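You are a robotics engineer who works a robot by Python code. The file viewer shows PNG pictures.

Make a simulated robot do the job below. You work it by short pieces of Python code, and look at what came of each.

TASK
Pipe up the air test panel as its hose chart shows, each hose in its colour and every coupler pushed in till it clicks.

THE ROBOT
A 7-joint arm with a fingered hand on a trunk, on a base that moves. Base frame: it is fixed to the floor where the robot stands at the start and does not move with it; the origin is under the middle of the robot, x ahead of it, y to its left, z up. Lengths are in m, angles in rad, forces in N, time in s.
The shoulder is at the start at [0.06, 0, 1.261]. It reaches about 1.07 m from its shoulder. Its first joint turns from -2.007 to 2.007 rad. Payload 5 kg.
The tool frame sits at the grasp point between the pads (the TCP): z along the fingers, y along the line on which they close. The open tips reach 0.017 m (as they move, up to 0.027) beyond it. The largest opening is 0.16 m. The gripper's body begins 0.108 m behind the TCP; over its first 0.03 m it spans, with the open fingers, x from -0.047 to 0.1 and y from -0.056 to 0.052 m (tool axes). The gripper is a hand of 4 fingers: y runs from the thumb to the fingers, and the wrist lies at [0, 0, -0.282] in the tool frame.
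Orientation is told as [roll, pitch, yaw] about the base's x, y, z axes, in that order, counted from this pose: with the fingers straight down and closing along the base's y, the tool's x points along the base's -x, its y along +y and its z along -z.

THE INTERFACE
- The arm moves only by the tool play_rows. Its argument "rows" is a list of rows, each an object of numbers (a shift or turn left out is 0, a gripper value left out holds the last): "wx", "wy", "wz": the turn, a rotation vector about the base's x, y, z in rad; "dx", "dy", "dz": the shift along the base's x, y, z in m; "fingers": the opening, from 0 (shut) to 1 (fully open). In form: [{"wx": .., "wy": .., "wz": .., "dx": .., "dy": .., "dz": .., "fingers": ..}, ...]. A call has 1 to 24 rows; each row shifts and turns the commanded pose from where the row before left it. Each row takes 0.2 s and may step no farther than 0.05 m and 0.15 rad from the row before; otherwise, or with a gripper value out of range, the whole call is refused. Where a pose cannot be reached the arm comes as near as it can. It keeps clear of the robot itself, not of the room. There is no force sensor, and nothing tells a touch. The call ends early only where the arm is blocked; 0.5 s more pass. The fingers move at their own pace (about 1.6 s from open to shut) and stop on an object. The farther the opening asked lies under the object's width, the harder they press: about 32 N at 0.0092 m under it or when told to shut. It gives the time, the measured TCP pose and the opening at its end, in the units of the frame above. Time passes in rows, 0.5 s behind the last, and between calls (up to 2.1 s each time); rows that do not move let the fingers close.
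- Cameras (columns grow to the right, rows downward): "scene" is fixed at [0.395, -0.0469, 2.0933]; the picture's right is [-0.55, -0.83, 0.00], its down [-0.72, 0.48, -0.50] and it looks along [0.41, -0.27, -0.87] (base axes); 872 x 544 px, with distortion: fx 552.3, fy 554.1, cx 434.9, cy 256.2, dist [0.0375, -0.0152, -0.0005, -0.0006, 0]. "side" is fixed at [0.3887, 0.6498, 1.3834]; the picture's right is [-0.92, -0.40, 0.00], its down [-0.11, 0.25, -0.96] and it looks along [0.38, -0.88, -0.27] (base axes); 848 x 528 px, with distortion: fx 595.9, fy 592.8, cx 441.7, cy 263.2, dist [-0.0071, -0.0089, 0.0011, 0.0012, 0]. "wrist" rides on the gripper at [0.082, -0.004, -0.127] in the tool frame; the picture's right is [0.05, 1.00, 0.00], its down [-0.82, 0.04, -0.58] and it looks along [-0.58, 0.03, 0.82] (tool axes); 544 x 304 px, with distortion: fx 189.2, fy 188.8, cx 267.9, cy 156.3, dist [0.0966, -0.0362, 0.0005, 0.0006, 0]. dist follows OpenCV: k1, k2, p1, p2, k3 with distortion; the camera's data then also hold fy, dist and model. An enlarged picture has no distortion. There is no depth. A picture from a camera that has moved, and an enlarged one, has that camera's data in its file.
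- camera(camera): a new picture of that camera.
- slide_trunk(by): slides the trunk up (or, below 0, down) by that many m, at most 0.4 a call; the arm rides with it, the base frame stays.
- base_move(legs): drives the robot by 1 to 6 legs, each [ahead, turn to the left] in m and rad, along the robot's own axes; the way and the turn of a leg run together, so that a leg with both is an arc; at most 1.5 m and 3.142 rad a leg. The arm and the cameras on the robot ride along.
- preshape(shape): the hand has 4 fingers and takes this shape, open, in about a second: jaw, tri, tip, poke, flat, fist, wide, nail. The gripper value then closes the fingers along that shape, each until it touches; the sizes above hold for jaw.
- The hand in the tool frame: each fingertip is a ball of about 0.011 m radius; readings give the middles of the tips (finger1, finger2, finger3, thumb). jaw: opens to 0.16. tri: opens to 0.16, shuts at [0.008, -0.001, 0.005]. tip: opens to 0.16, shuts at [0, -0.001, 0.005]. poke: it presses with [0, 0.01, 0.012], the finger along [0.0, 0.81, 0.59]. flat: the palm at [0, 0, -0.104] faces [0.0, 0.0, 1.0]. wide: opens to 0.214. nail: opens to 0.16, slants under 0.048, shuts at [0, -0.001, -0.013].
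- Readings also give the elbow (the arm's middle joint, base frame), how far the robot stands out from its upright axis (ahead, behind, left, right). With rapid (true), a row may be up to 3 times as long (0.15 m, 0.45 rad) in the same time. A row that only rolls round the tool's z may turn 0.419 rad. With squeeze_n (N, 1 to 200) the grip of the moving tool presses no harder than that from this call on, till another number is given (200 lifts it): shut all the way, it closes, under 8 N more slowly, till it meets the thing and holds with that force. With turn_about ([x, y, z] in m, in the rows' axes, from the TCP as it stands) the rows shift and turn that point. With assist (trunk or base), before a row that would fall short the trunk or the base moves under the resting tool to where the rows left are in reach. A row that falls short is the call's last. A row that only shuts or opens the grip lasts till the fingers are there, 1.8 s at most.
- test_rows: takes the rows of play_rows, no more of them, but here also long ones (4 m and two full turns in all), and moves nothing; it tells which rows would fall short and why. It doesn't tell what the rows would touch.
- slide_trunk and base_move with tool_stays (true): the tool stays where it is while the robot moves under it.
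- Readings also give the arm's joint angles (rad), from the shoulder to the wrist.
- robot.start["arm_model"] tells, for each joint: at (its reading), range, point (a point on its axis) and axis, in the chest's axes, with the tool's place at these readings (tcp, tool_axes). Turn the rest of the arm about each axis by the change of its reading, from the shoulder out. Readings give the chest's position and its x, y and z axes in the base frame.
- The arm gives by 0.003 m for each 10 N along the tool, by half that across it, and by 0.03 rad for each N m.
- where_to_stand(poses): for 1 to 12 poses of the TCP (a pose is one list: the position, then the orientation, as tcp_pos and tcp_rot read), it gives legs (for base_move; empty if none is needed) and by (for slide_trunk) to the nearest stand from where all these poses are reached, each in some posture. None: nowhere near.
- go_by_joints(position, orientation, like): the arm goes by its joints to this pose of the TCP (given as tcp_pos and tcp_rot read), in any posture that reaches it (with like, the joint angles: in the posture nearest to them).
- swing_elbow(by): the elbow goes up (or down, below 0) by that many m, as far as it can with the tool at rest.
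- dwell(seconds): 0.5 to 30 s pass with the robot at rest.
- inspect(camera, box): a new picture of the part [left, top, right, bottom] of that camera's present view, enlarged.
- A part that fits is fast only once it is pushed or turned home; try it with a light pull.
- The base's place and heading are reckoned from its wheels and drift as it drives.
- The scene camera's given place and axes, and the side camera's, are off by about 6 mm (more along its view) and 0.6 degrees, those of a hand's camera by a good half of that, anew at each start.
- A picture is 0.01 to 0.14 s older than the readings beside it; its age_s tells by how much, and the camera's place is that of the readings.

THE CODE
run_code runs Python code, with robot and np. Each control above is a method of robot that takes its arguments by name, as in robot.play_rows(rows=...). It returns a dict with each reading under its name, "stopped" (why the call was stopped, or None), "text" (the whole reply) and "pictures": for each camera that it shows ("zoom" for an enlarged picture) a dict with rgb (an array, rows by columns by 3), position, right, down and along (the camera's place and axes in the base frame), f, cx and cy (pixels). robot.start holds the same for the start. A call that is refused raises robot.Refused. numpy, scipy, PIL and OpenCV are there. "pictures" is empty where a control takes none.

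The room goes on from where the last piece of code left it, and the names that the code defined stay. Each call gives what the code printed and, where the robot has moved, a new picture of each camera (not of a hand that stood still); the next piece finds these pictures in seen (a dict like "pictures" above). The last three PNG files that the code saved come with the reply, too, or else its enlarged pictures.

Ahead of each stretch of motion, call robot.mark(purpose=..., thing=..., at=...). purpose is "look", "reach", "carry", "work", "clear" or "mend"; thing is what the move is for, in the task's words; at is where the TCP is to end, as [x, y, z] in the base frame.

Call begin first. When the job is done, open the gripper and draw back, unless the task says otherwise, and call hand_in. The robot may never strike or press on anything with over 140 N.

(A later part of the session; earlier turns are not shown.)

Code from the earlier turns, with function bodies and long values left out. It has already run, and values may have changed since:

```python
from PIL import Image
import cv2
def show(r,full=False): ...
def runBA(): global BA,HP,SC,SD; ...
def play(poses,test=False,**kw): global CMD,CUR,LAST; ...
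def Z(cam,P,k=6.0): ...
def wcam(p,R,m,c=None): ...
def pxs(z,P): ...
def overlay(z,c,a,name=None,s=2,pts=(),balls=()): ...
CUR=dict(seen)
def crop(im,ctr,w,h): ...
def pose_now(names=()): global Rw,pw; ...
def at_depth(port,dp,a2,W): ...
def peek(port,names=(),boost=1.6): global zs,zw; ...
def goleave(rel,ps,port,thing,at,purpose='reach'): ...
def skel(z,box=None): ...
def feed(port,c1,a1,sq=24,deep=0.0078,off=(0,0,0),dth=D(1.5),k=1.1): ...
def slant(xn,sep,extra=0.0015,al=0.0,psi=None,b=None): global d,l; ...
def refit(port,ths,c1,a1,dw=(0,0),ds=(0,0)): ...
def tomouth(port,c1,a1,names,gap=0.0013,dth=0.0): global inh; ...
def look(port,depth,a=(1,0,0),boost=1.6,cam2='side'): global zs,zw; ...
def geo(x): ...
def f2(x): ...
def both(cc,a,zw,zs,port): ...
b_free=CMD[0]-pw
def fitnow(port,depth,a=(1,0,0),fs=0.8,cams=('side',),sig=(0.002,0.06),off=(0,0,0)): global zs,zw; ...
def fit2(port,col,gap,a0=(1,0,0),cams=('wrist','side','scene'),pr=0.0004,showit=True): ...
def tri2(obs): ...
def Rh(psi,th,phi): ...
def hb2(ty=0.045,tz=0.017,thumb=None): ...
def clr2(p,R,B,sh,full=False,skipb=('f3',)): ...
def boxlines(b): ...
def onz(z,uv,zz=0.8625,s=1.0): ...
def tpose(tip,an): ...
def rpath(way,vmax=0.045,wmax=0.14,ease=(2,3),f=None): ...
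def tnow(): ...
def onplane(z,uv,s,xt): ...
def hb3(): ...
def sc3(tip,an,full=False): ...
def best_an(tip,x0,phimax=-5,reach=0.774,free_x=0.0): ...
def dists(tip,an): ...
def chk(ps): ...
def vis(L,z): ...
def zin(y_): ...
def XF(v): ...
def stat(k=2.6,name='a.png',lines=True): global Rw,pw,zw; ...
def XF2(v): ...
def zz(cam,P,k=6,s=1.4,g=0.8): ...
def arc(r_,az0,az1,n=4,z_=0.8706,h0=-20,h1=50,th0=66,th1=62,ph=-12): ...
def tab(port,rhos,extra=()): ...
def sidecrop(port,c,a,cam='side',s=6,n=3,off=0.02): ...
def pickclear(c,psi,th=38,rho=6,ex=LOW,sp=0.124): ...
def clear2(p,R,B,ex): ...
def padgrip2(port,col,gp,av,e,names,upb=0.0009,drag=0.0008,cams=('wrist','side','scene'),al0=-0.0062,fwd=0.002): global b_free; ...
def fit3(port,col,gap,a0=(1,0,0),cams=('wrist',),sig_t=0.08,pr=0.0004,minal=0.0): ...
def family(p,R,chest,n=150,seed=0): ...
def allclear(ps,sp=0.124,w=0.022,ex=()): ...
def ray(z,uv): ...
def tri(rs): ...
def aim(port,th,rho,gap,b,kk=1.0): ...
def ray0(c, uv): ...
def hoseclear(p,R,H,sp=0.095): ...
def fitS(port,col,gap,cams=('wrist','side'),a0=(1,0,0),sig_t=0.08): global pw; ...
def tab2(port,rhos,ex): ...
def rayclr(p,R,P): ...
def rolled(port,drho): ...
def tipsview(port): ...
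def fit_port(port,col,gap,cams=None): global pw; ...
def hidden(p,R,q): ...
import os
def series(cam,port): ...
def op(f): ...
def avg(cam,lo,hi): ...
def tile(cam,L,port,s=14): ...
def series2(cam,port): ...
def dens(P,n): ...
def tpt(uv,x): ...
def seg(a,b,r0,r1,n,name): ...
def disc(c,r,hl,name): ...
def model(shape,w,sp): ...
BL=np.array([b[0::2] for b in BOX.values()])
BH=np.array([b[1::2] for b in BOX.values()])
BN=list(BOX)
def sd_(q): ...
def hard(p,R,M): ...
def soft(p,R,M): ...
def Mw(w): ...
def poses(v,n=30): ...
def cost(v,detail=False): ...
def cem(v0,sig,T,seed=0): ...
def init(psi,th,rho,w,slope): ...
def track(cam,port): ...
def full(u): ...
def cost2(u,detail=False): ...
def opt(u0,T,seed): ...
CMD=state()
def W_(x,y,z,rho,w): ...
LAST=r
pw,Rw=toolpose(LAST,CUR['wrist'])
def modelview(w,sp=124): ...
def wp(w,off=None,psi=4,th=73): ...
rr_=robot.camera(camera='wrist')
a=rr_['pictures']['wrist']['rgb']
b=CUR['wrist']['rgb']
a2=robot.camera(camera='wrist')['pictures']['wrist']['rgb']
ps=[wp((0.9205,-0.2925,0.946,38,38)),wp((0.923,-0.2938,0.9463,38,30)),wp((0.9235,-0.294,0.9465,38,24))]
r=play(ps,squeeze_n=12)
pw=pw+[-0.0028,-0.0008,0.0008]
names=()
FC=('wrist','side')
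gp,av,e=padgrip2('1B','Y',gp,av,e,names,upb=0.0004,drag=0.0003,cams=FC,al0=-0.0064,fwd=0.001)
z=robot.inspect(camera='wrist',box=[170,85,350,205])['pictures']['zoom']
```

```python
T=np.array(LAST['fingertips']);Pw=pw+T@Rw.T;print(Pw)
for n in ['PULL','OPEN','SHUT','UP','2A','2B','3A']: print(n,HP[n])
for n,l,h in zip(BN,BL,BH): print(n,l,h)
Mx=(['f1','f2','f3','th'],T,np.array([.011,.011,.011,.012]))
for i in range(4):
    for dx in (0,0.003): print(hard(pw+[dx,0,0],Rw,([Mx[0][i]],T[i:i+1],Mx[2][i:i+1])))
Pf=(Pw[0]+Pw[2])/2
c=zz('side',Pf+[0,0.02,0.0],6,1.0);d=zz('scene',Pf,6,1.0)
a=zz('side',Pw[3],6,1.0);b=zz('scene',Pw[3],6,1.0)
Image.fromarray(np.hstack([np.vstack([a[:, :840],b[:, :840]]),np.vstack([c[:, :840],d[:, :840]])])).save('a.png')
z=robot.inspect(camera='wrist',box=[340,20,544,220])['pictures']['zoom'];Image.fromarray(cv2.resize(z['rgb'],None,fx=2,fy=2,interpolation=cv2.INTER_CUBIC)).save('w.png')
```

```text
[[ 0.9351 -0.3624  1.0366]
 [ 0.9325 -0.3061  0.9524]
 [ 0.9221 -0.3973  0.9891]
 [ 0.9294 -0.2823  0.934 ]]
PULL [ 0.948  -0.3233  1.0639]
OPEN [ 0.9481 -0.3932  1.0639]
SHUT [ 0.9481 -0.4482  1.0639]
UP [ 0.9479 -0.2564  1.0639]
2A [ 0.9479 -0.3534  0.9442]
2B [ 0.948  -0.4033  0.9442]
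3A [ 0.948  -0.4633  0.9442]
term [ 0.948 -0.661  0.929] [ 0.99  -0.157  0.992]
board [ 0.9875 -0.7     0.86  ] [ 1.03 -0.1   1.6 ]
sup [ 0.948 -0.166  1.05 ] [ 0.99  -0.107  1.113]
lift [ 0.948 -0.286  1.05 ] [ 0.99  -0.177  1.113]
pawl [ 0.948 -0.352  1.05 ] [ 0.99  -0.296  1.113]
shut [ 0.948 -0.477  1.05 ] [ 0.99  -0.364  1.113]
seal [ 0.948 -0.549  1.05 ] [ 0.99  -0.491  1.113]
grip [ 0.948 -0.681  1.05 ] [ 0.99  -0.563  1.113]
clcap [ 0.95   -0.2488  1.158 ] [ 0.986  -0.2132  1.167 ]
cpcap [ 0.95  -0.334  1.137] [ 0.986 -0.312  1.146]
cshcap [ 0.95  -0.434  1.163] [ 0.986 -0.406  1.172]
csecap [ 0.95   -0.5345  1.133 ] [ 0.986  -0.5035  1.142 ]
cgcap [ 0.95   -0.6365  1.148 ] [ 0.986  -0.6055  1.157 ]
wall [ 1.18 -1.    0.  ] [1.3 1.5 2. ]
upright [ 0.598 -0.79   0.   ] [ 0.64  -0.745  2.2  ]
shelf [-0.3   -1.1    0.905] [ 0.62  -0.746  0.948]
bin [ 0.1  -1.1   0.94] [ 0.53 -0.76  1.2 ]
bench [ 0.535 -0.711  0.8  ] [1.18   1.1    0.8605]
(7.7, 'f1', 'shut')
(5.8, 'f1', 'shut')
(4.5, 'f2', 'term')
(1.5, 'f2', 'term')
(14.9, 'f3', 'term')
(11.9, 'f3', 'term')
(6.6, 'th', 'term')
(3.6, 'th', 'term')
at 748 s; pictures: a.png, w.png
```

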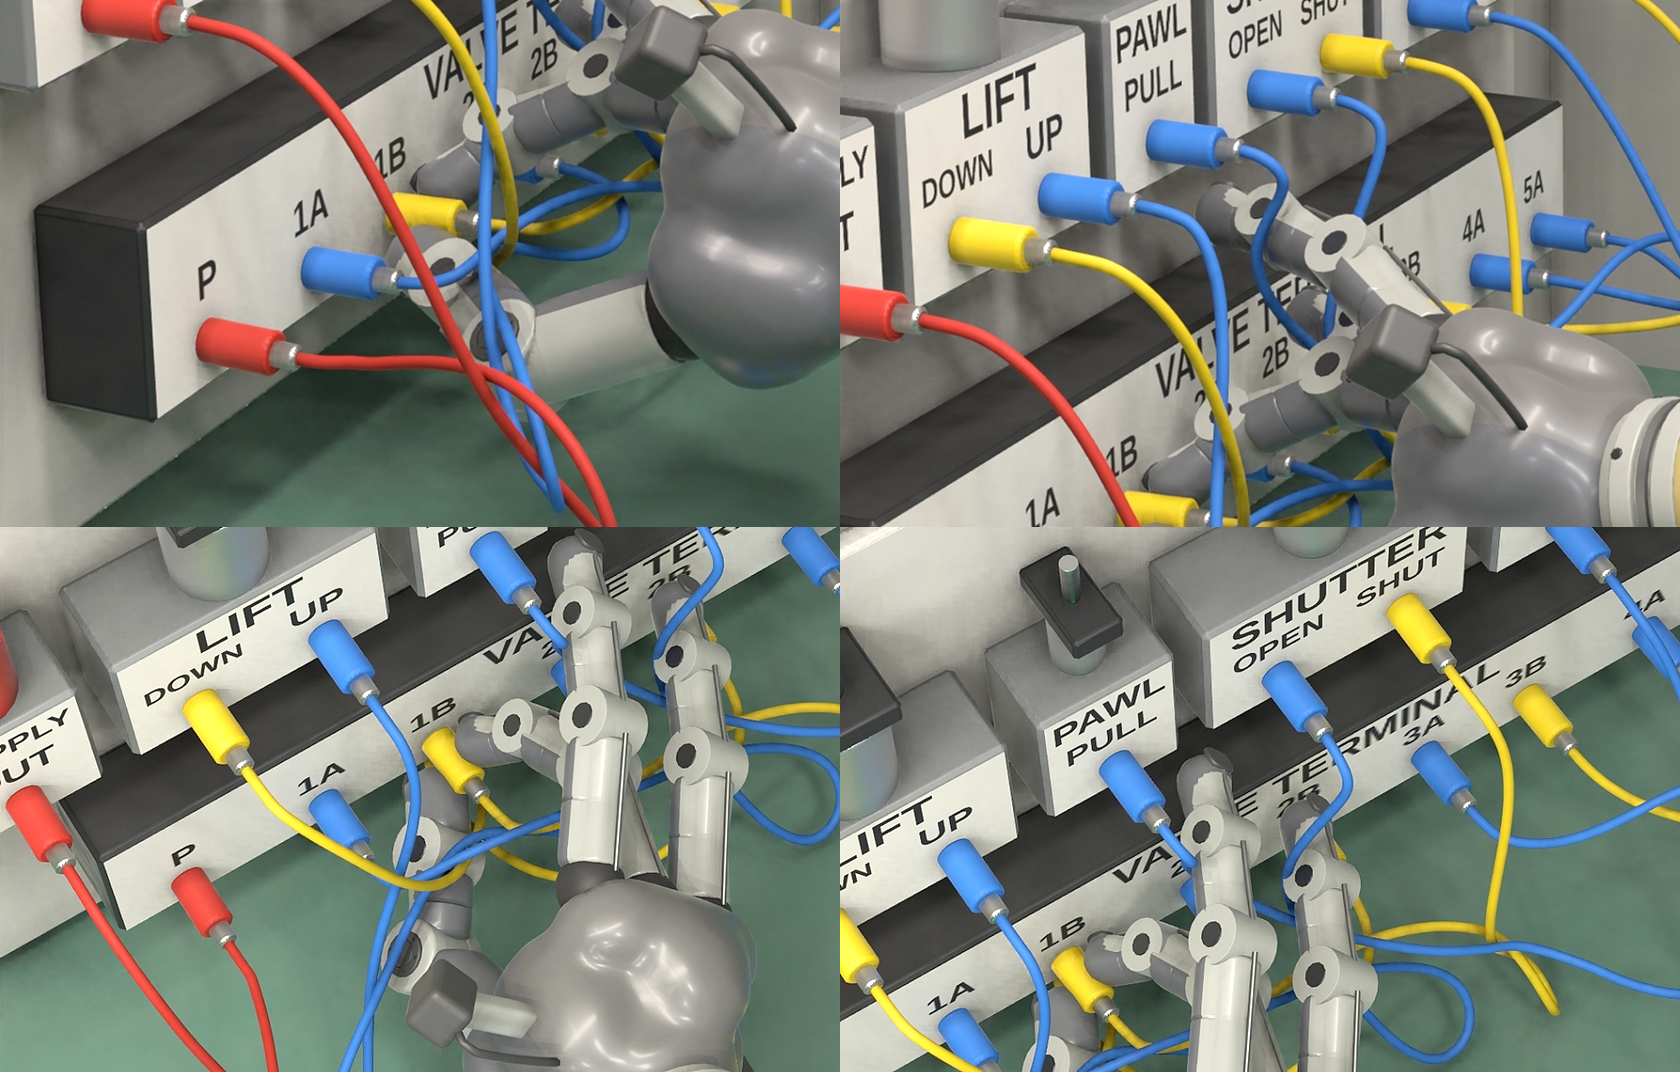

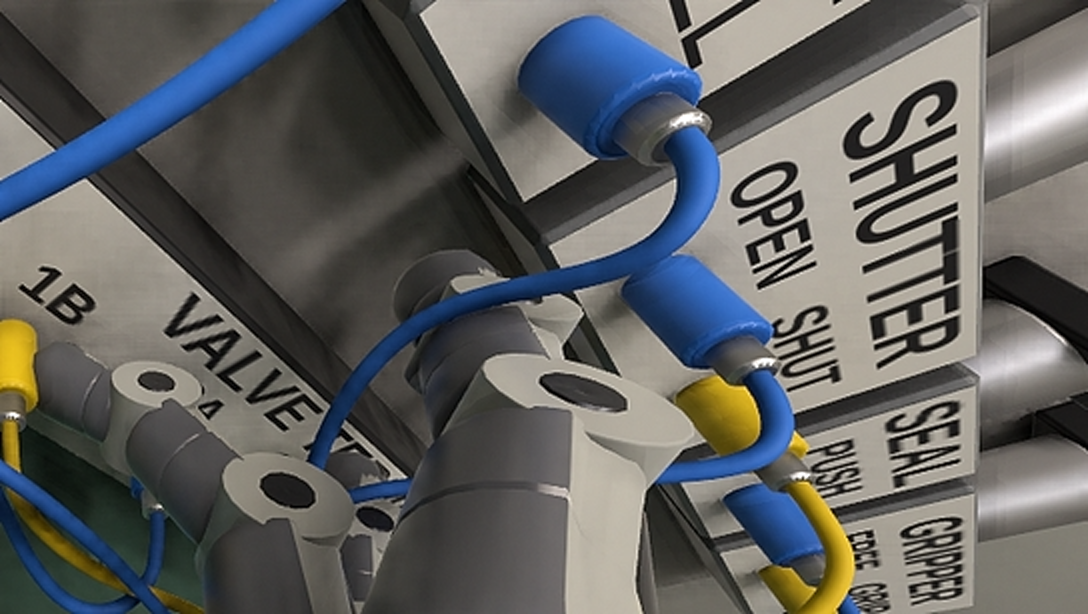

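```python
p0,R0c=CMD;pw_a=pw.copy()
robot.mark(purpose='work',thing='light pull on the coupler in 1B',at=(p0+[-0.003,0,0]).tolist())
r=play([(p0+np.array([-0.0015,0.0001,-0.0003]),R0c,None),(p0+np.array([-0.003,0.0002,-0.0006]),R0c,None)]);show(r)
pose_now(());pw=pw+[0,-0.0008,0.0005]
gp,av,e=fit_port('1B','Y',0.002,('wrist','side','scene'))
print('hand moved',(pw-pw_a)*1000)
```

```text
t 748.3 stop None tcp [ 0.9271 -0.2938  0.9458] rot [ 1.215  0.855 -1.96 ] w 0.007
 tips [[0.0298, 0.0962, 0.0038], [-0.0001, 0.0132, 0.006], [-0.03, 0.0965, 0.0051], [0.0, -0.0159, 0.0041]]
 q [-0.157, 1.703, -1.138, 1.196, 0.311, -1.056, 2.347] elbow [0.4437, 0.0273, 1.1773] chest [0.0023, -0.0008, 1.2477]
cmd-meas [-2.7715 -0.1793 -0.1585]
gap 0.7 yaw 2.2 pitch -2.2 inplane -0.4| pinch-axis up -0.7 y -0.9 along -4.9| pinch-hole [-17.5905  -0.5145  -0.3427] nuis [ 0.0092 -0.2029  0.0603 -0.0651  0.1509 -0.1439] [143, 44, 59]
gap 0.7 yaw 2.2 pitch -2.1 inplane -0.3| pinch-axis up -0.8 y -0.9 along -5.0| pinch-hole [-17.7452  -0.6011  -0.4416] nuis [ 0.0416 -0.0434  0.0771 -0.1283  0.0597 -0.0831] [144, 45, 59]
cmd-meas [-1.0811  0.696  -0.5126]
hand moved [-0.6959  0.3989  0.0199]
at 748 s; pictures: scene, wrist, side, a.png
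```

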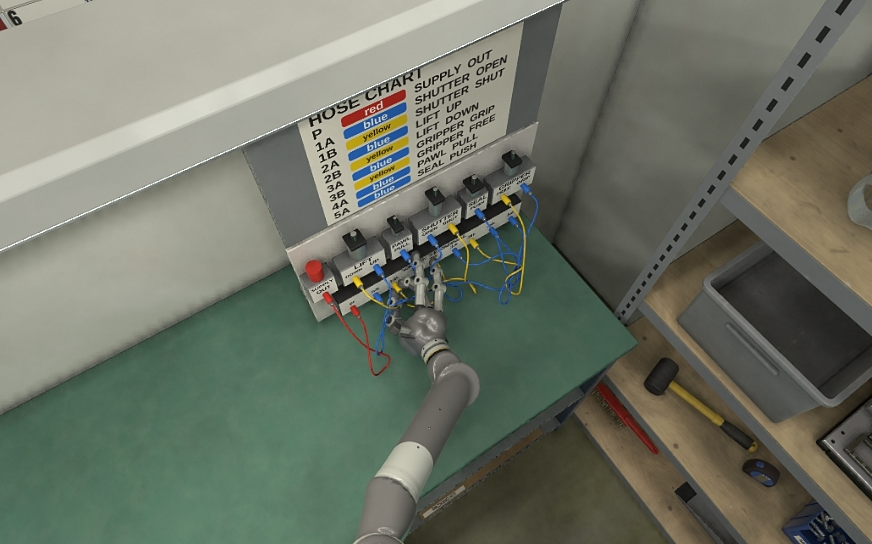

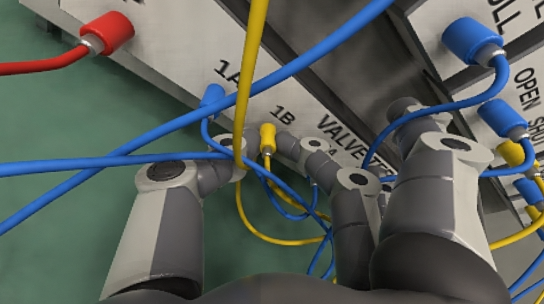

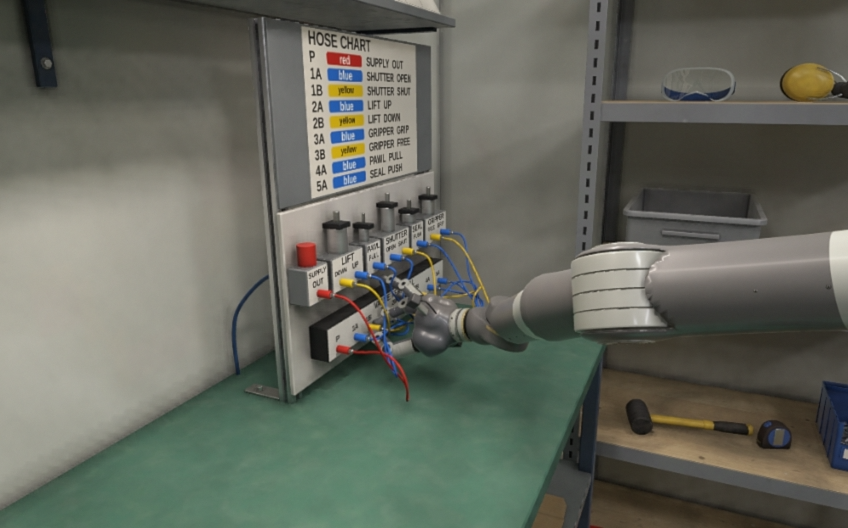

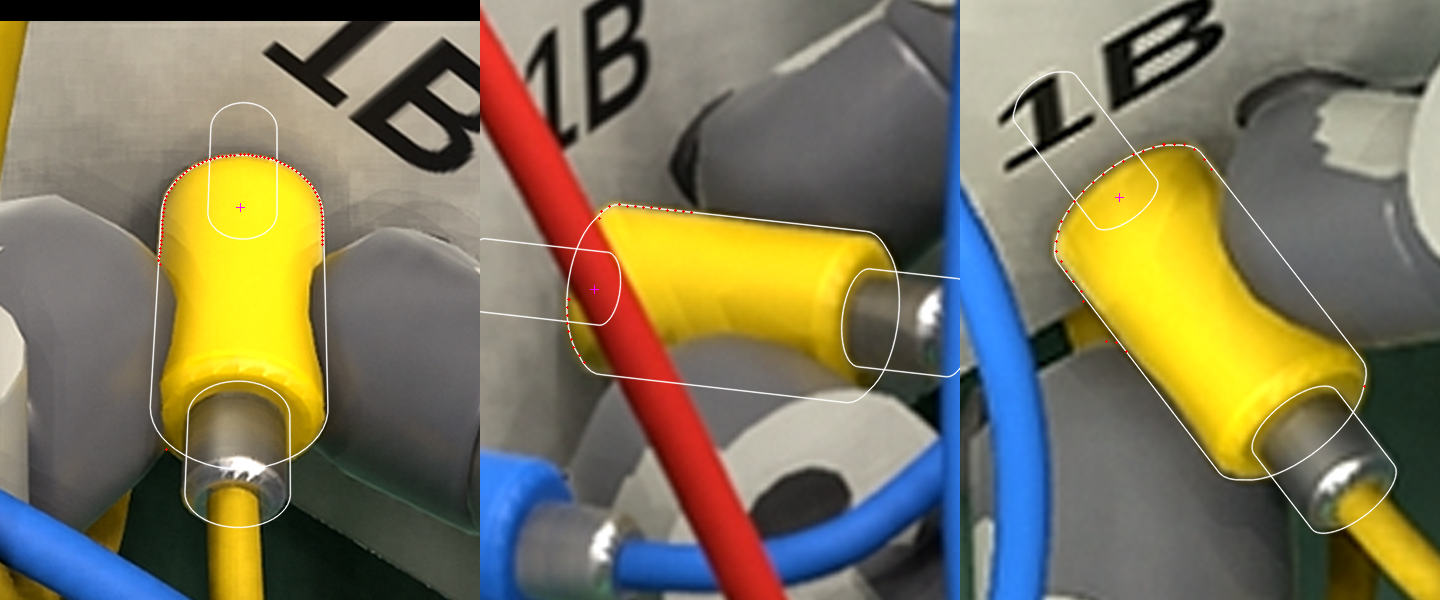

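```python
p0,R0c=CMD;pw_a=pw.copy()
pfree=pw+b_free+np.array([0.0005,0.0006,-0.0005])
dv=np.array([1,0.03,-0.02])
robot.mark(purpose='work',thing='hose coupler into port 1B',at=(pw+[0.0015,0,0]).tolist())
r=play([(pfree,R0c,None)]+[(pfree+d*dv,R0c,None) for d in (0.004,0.0075,0.0098)]);show(r)
pose_now(());pw=pw+[0,-0.0008,0.0005]
gp,av,e=fit_port('1B','Y',0.0,('wrist','side','scene'))
print('hand moved',(pw-pw_a)*1000)
T=np.array(LAST['fingertips']);Pw=pw+T@Rw.T;print(Pw)
```

```text
t 749.4 stop None tcp [ 0.9295 -0.2938  0.9453] rot [ 1.217  0.854 -1.962] w 0.0076
 tips [[0.0296, 0.0951, 0.0042], [-0.0001, 0.0132, 0.006], [-0.03, 0.0965, 0.0051], [0.0, -0.0159, 0.0041]]
 q [-0.147, 1.707, -1.134, 1.168, 0.302, -1.033, 2.337] elbow [0.4452, 0.0203, 1.179] chest [-0.0006, -0.0003, 1.248]
cmd-meas [ 8.2738  1.4691 -0.7079]
gap 0.0 yaw 4.0 pitch 0.1 inplane 2.5| pinch-axis up -0.7 y -0.7 along -3.0| pinch-hole [-15.0431  -1.1688  -0.9701] nuis [ 0.2488 -0.7354  0.0636 -0.0572  0.2499 -0.2472] [143, 42, 58]
gap 0.0 yaw 4.1 pitch 0.0 inplane 2.5| pinch-axis up -1.1 y -0.9 along -3.6| pinch-hole [-15.6185  -1.3186  -1.4694] nuis [-0.0053 -0.0185  0.0666 -0.0499  0.2406 -0.2449] [143, 44, 61]
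cmd-meas [10.363   2.4314 -0.7037]
hand moved [ 2.1468 -0.7247 -0.9863]
[[ 0.9438 -0.3527  1.0246]
 [ 0.9339 -0.3064  0.9514]
 [ 0.9297 -0.39    0.9803]
 [ 0.9306 -0.2832  0.934 ]]
at 749 s; pictures: scene, wrist, side, a.png
```

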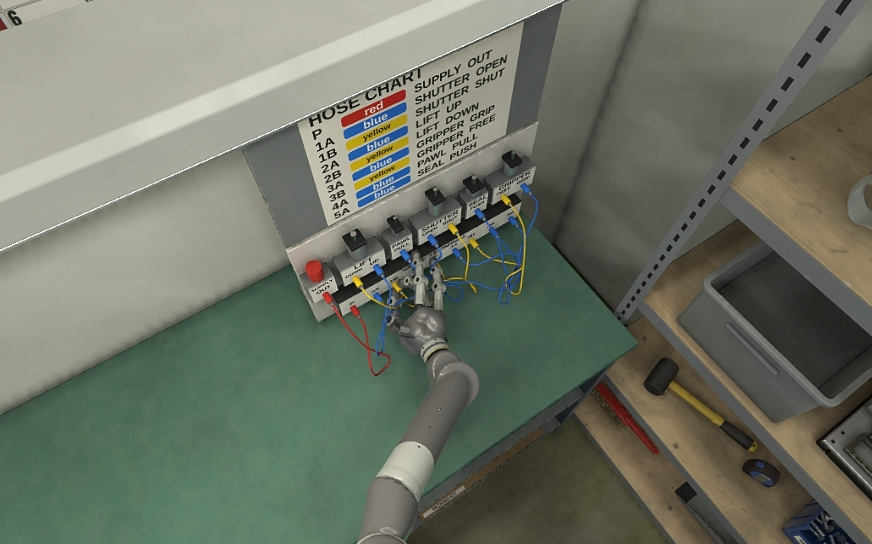

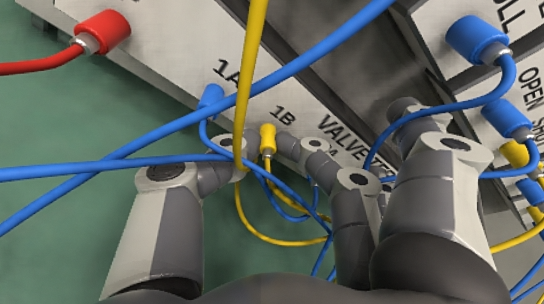

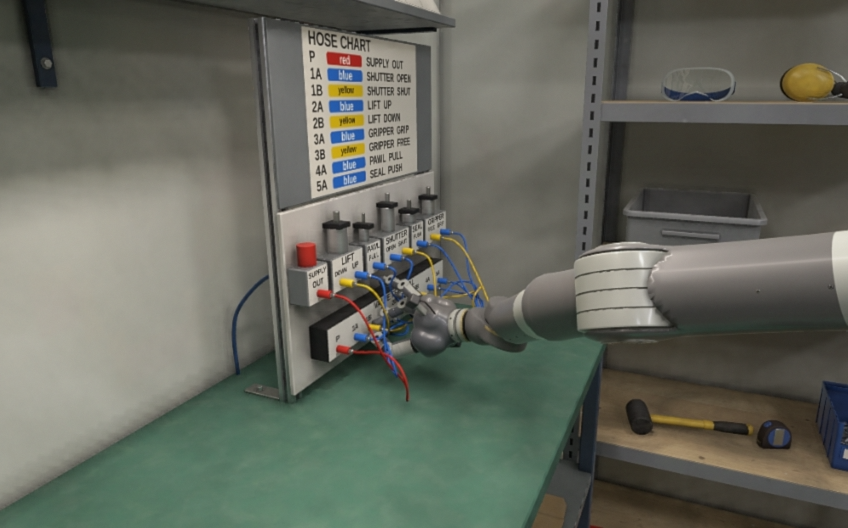

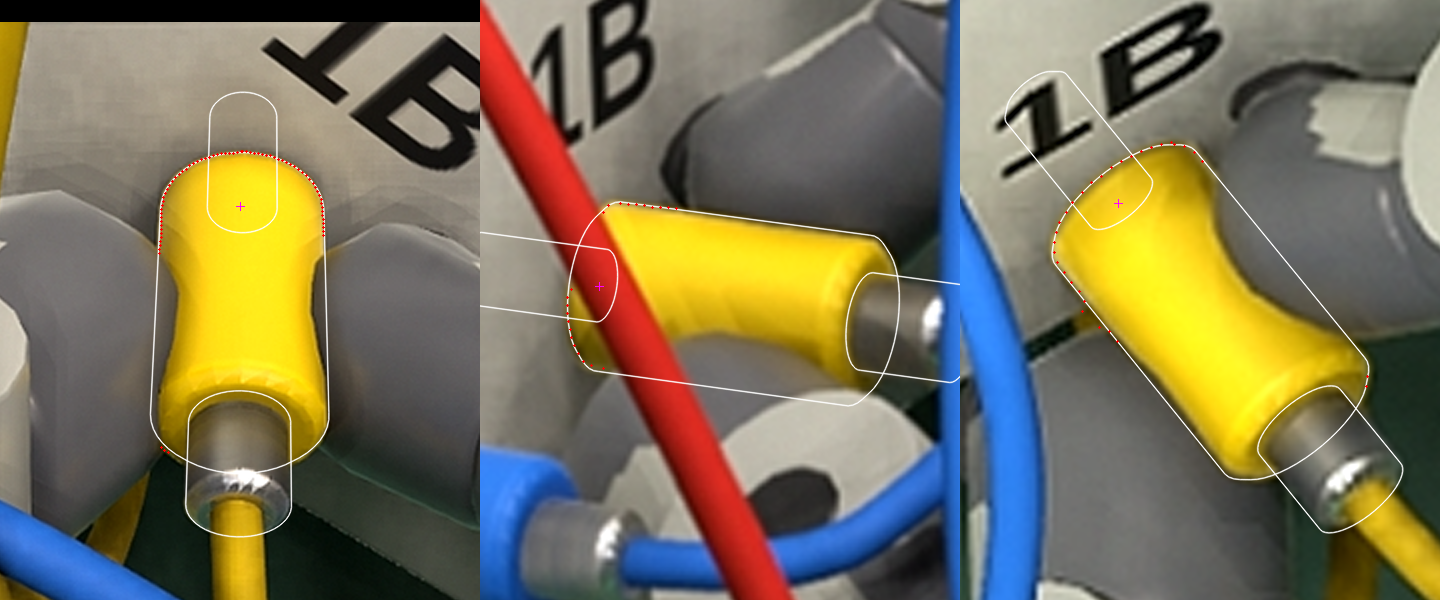

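```python
p0,R0c=CMD;pw_a=pw.copy()
r=play([(p0+np.array([0.0002,0.0012,0.0001]),R0c,None),(p0+np.array([0.0004,0.0024,0.0002]),R0c,None)]);show(r)
pose_now(());pw=pw+[0,-0.0008,0.0005]
gp,av,e=fit_port('1B','Y',-0.0003,('wrist','side','scene'))
print('hand moved',(pw-pw_a)*1000)
T=np.array(LAST['fingertips']);Pw=pw+T@Rw.T;print(Pw)
```

```text
t 750.0 stop None tcp [ 0.9295 -0.2935  0.9455] rot [ 1.21   0.854 -1.968] w 0.0076
 tips [[0.0296, 0.0951, 0.0042], [-0.0001, 0.0132, 0.006], [-0.03, 0.0965, 0.0051], [0.0, -0.0159, 0.0041]]
 q [-0.155, 1.716, -1.152, 1.175, 0.307, -1.031, 2.353] elbow [0.4441, 0.028, 1.1756] chest [-0.0001, -0.0004, 1.248]
cmd-meas [ 8.4629  3.3575 -0.6487]
gap -0.1 yaw 3.7 pitch 0.2 inplane 2.4| pinch-axis up -0.3 y -0.9 along -2.9| pinch-hole [-14.8385  -0.6669  -0.8463] nuis [ 0.035  -0.9933  0.1286 -0.0638  0.2264 -0.3026] [142, 41, 59]
gap -0.1 yaw 3.8 pitch -0.1 inplane 2.3| pinch-axis up -1.0 y -0.9 along -3.7| pinch-hole [-15.5995  -1.0944  -1.3216] nuis [-0.0291 -0.0095  0.0947 -0.068   0.2016 -0.2475] [142, 44, 61]
cmd-meas [10.7294  4.6113 -0.6881]
hand moved [0.0336 0.22   0.1844]
[[ 0.944  -0.3526  1.0247]
 [ 0.9339 -0.3062  0.9516]
 [ 0.9297 -0.3898  0.9804]
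 [ 0.9306 -0.283   0.9342]]
at 750 s; pictures: scene, wrist, side, a.png
```

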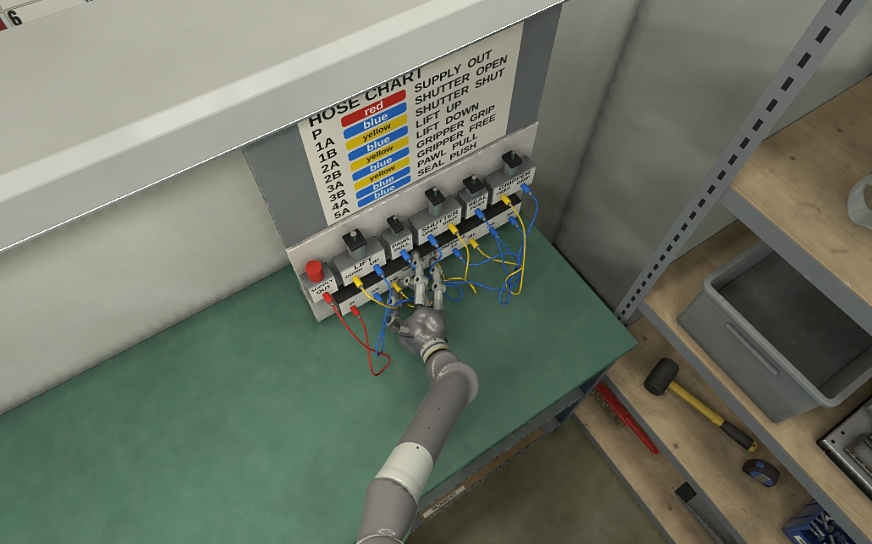

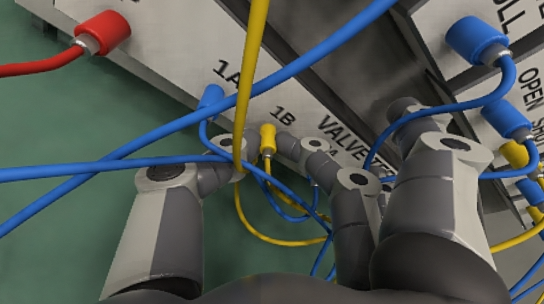

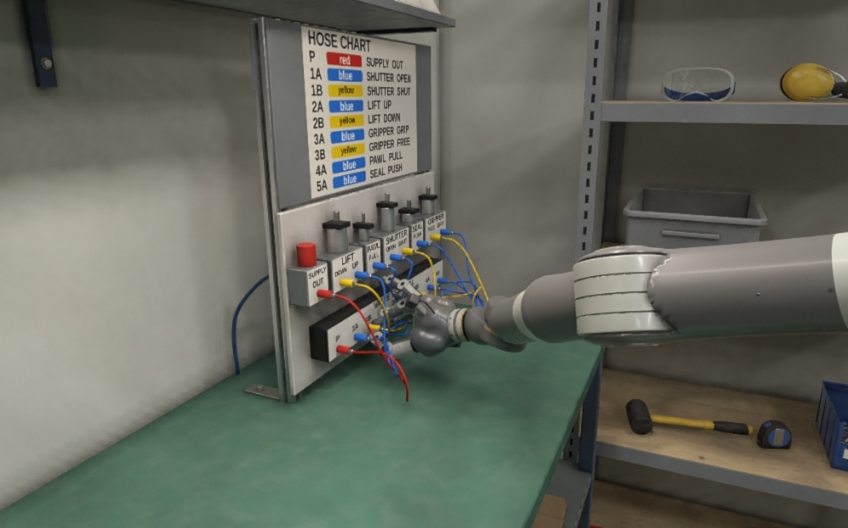

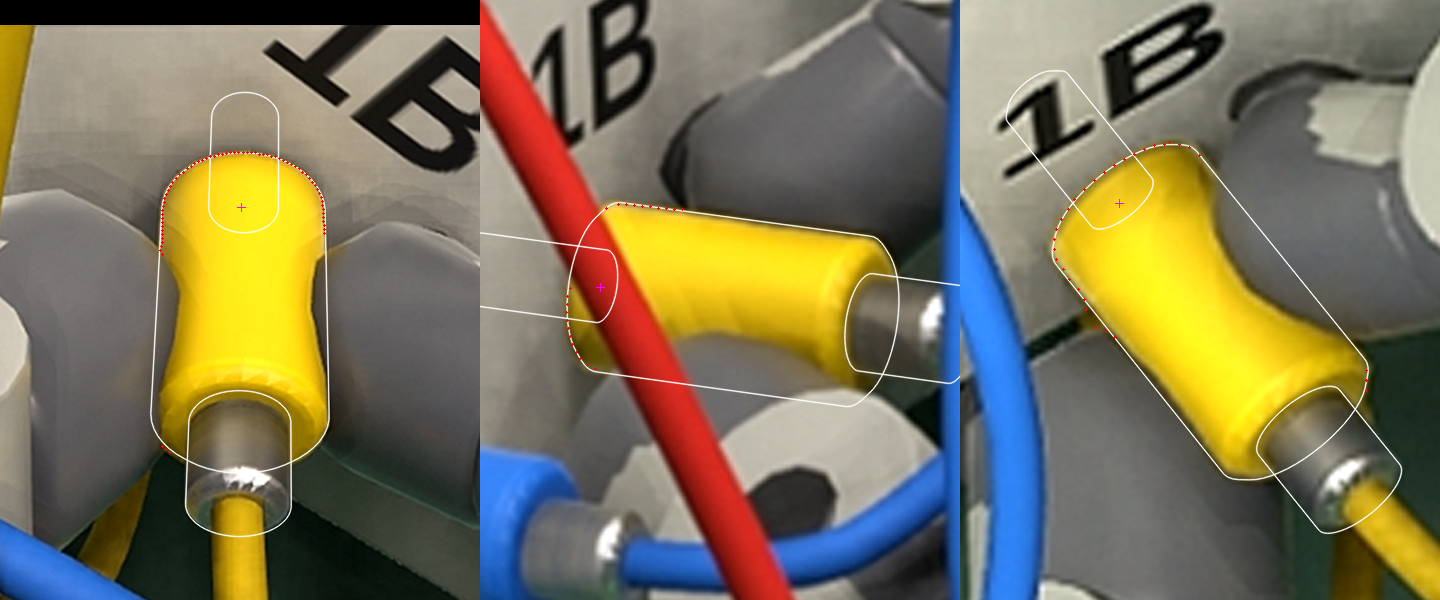

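```python
def flushview(ports,cams=('side','scene'),gap=-0.0005,name='a.png'):
    rows=[]
    for k in cams:
        ims=[]
        for port in ports:
            a=np.array([1.,0,0]);cc=HP[port]+[0.003,0,0]-a*(gap+0.015)
            z=wcam(pw,Rw,BA['m'],Z('wrist',cc,5)) if k=='wrist' else Z(k,cc,6)
            sc=((cc-z['position'])@z['along'])/z['f'];s=int(round(sc/0.000075));z=dict(z);z['rgb']=np.clip((z['rgb'].astype(float)-10)*1.3,0,255).astype(np.uint8)
            im=overlay(z,cc,a,None,s,pts=[HP[port]])
            ims.append(crop(im,pxs(z,cc-a*0.003)[0]*s,560,520))
        rows.append(np.hstack(ims))
    Image.fromarray(np.vstack(rows)).save(name)
flushview(['P','1A','1B'])
```

```text
at 750 s; pictures: a.png
```

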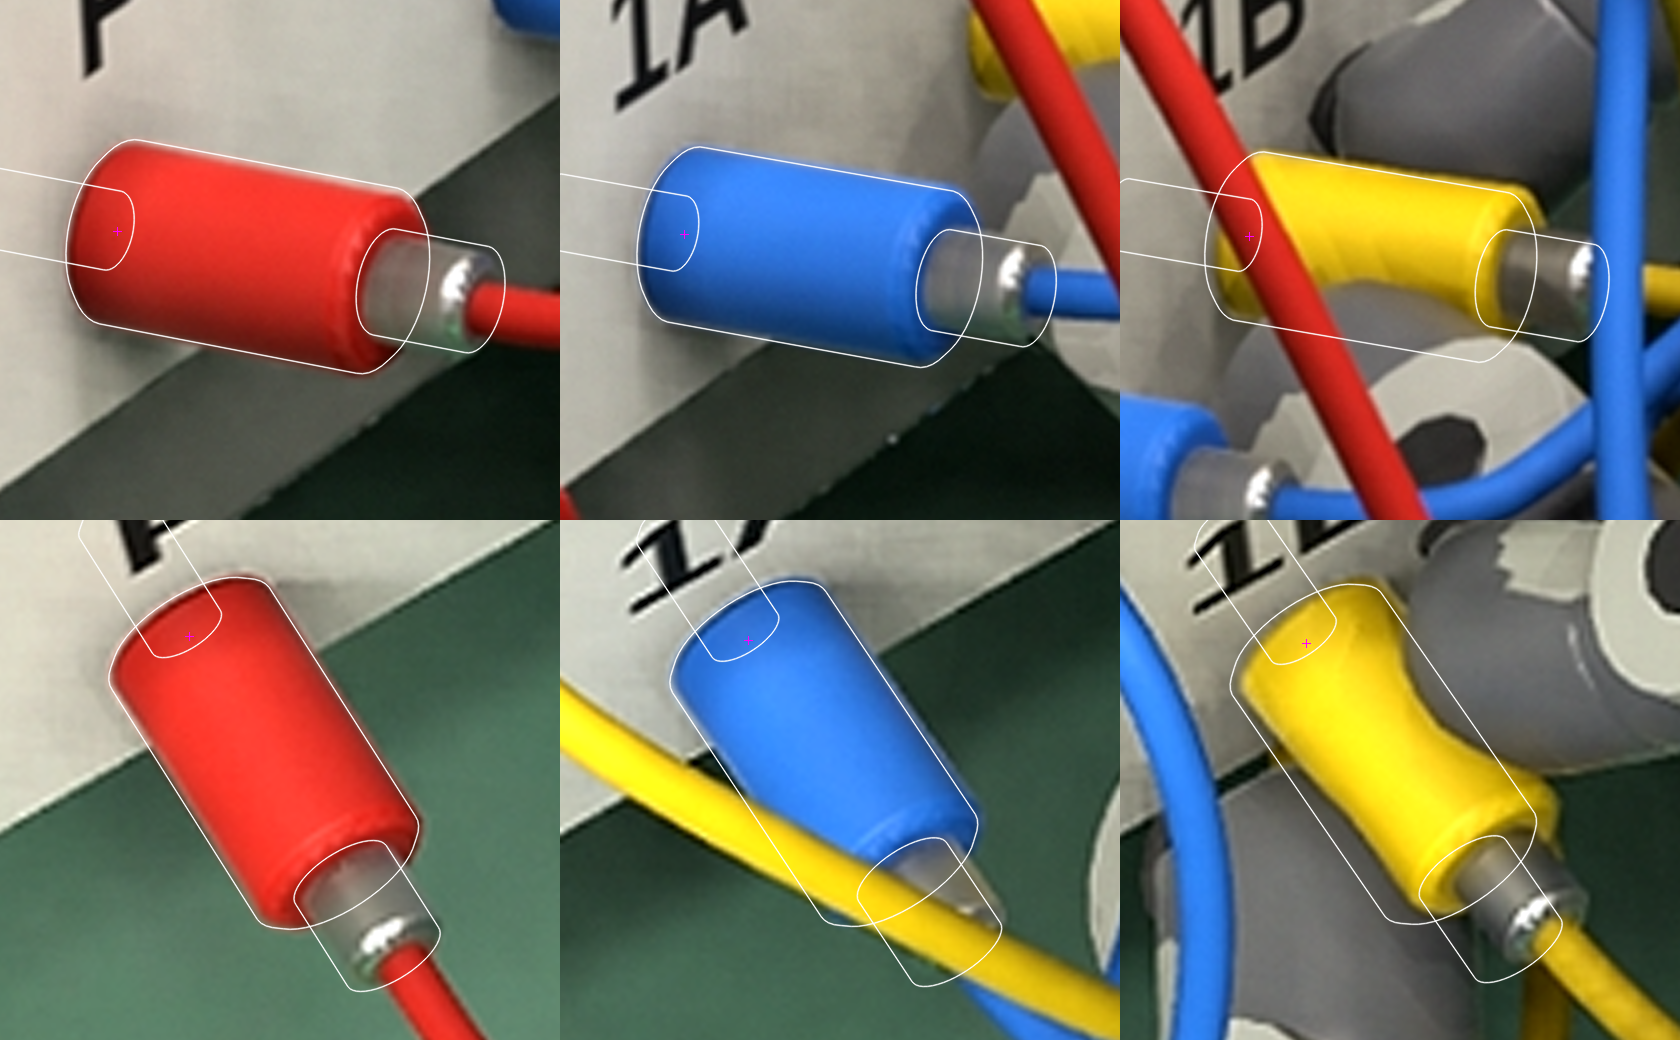

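```python
p0,R0c=CMD
pfree=pw+b_free+np.array([-0.0012,0.0006,0.0005])
tgt=np.array([0.9235-0.0022,-0.2940-0.0002,0.9465-0.0006])+b_free
print(p0,pfree,tgt)
robot.mark(purpose='mend',thing='new grip on the yellow coupler in 1B',at=(tgt-b_free).tolist())
r=play([((p0+pfree)/2,R0c,None),(pfree,R0c,None),(pfree,R0c,23/160),((pfree+tgt)/2,R0c,None),(tgt,R0c,None)]);show(r)
pose_now(());pw=pw+[-0.0028,-0.0008,0.0008]
gp,av,e=fitS('1B','Y',0.0,('wrist','side','scene'),sig_t=0.05)
os.rename('a.png','f.png')
flushview(['P','1A','1B'])
```

```text
[ 0.9382 -0.2904  0.9442] [ 0.9285 -0.2936  0.9444] [ 0.9235 -0.2934  0.9449]
t 752.2 stop None tcp [ 0.925  -0.2933  0.9435] rot [ 1.209  0.855 -1.961] w 0.0232
 tips [[0.0298, 0.1245, -0.0152], [-0.0002, 0.0234, 0.0074], [-0.0294, 0.1247, -0.0146], [-0.0005, -0.025, 0.0033]]
 q [-0.162, 1.703, -1.138, 1.206, 0.309, -1.065, 2.354] elbow [0.4436, 0.0291, 1.1798] chest [0.0012, -0.0017, 1.2477]
cmd-meas [-1.1247 -0.4825  0.4763]
gap -0.2 yaw 2.1 pitch 0.4 inplane 1.6| pinch-axis up -0.3 y -0.9 along -9.2| pinch-hole [-20.9939  -0.3729  -0.9586] nuis [-0.2016 -0.2956  0.0025  0.0127  0.0994 -0.0953] [332, 139, 135]
gap -0.2 yaw 2.0 pitch 0.3 inplane 1.5| pinch-axis up -0.5 y -0.7 along -9.4| pinch-hole [-21.2047  -0.6619  -0.962 ] nuis [ 0.0237  0.0016  0.0209  0.0293  0.0166 -0.0542] [332, 138, 136]
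cmd-meas [ 1.8866  0.5879 -0.3055]
at 752 s; pictures: scene, wrist, side, f.png, a.png
```

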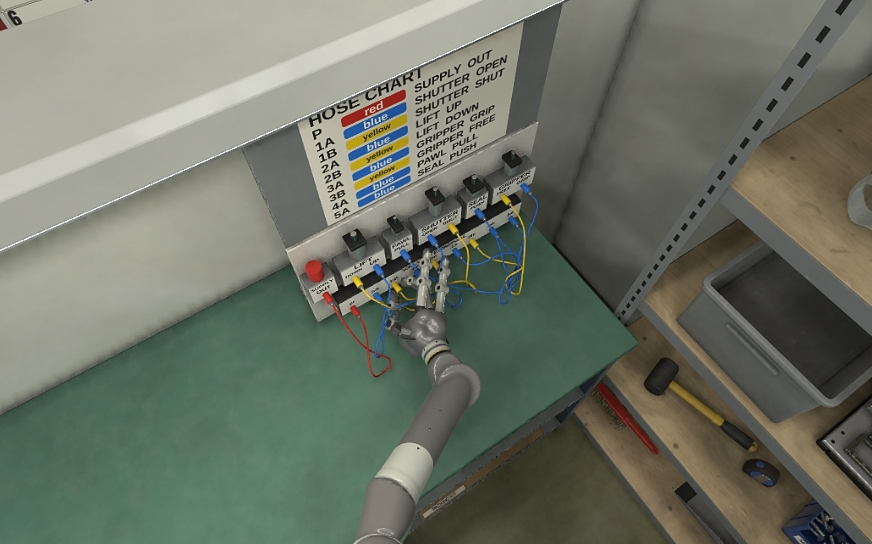

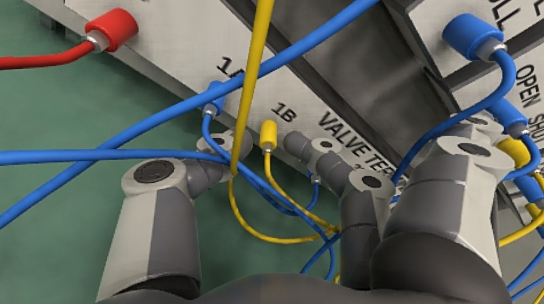

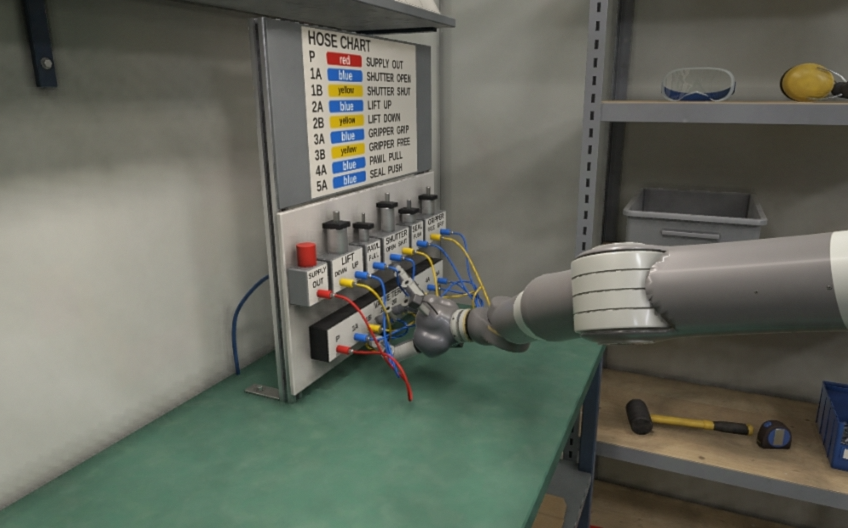

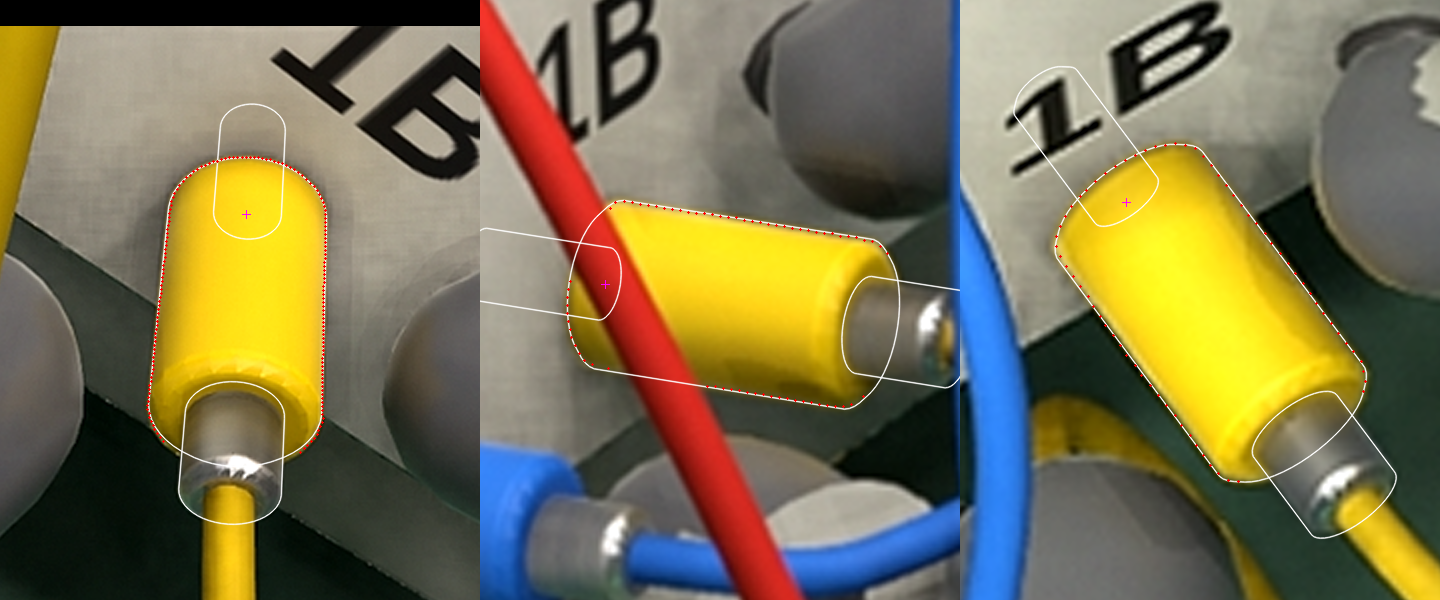

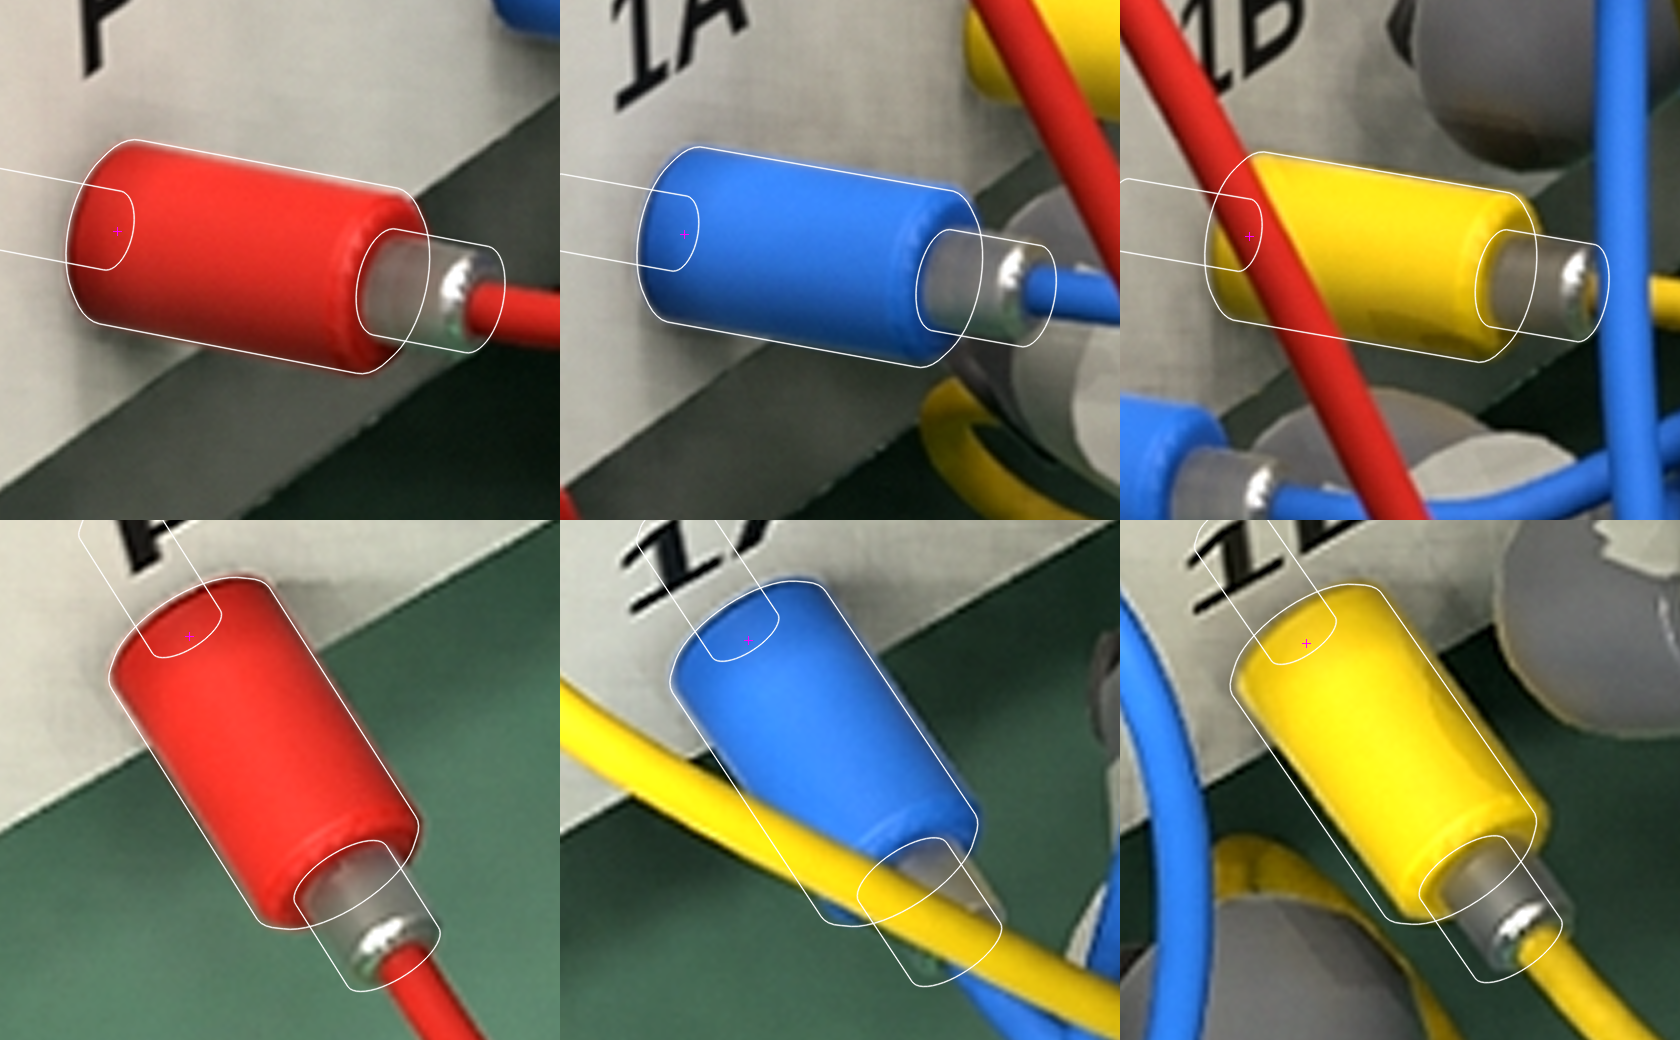

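```python
T=np.array(LAST['fingertips']);mid=pw+Rw@((T[1]+T[3])/2);b_free=CMD[0]-pw
u=np.cross(Rw[:,1],[1,0,0]);print(u,Rw[:,1],Rw[:,2])
want=HP['1B']+[-0.0208,0,0]-0.0006*Rw[:,1]+0.0002*u
g1=CMD[0]+(want-mid);print((want-mid)*1000)
r=play([(g1,CMD[1],None),(g1,CMD[1],0.0)],squeeze_n=200);show(r)
pose_now(());pw=pw+[0,-0.0008,0.0005]
gp,av,e=fit_port('1B','Y',-0.0003,('wrist','side','scene'))
os.rename('a.png','f.png')
flushview(['1A','1B'])
```

```text
[-0.      0.6132  0.7878] [ 0.0578 -0.7878  0.6132] [ 0.9663 -0.1103 -0.2328]
[0.3705 1.2386 0.7664]
t 753.9 stop None tcp [ 0.9259 -0.2905  0.946 ] rot [ 1.214  0.857 -1.961] w 0.0077
 tips [[0.0304, 0.1111, -0.0038], [-0.0004, 0.0141, 0.006], [-0.0298, 0.1131, -0.0046], [-0.0004, -0.0166, 0.0023]]
 q [-0.164, 1.702, -1.138, 1.206, 0.311, -1.059, 2.351] elbow [0.444, 0.028, 1.1802] chest [0.0013, -0.0018, 1.2477]
cmd-meas [-2.1588 -0.5175 -0.4163]
gap -0.2 yaw 2.1 pitch -1.5 inplane 0.1| pinch-axis up 1.2 y -1.9 along -7.6| pinch-hole [-19.4788   1.3466   0.3809] nuis [-0.1715 -1.4305  0.0824  0.0037  0.1156 -0.1179] [156, 49, 63]
gap -0.2 yaw 1.6 pitch -1.9 inplane -0.5| pinch-axis up 0.0 y -1.5 along -8.7| pinch-hole [-20.5554   0.5596  -0.1644] nuis [ 0.0128  0.0122  0.0674 -0.0087  0.0468 -0.0471] [155, 53, 67]
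cmd-meas [ 0.4094  1.0541 -0.3683]
at 755 s; pictures: scene, wrist, side, f.png, a.png
```

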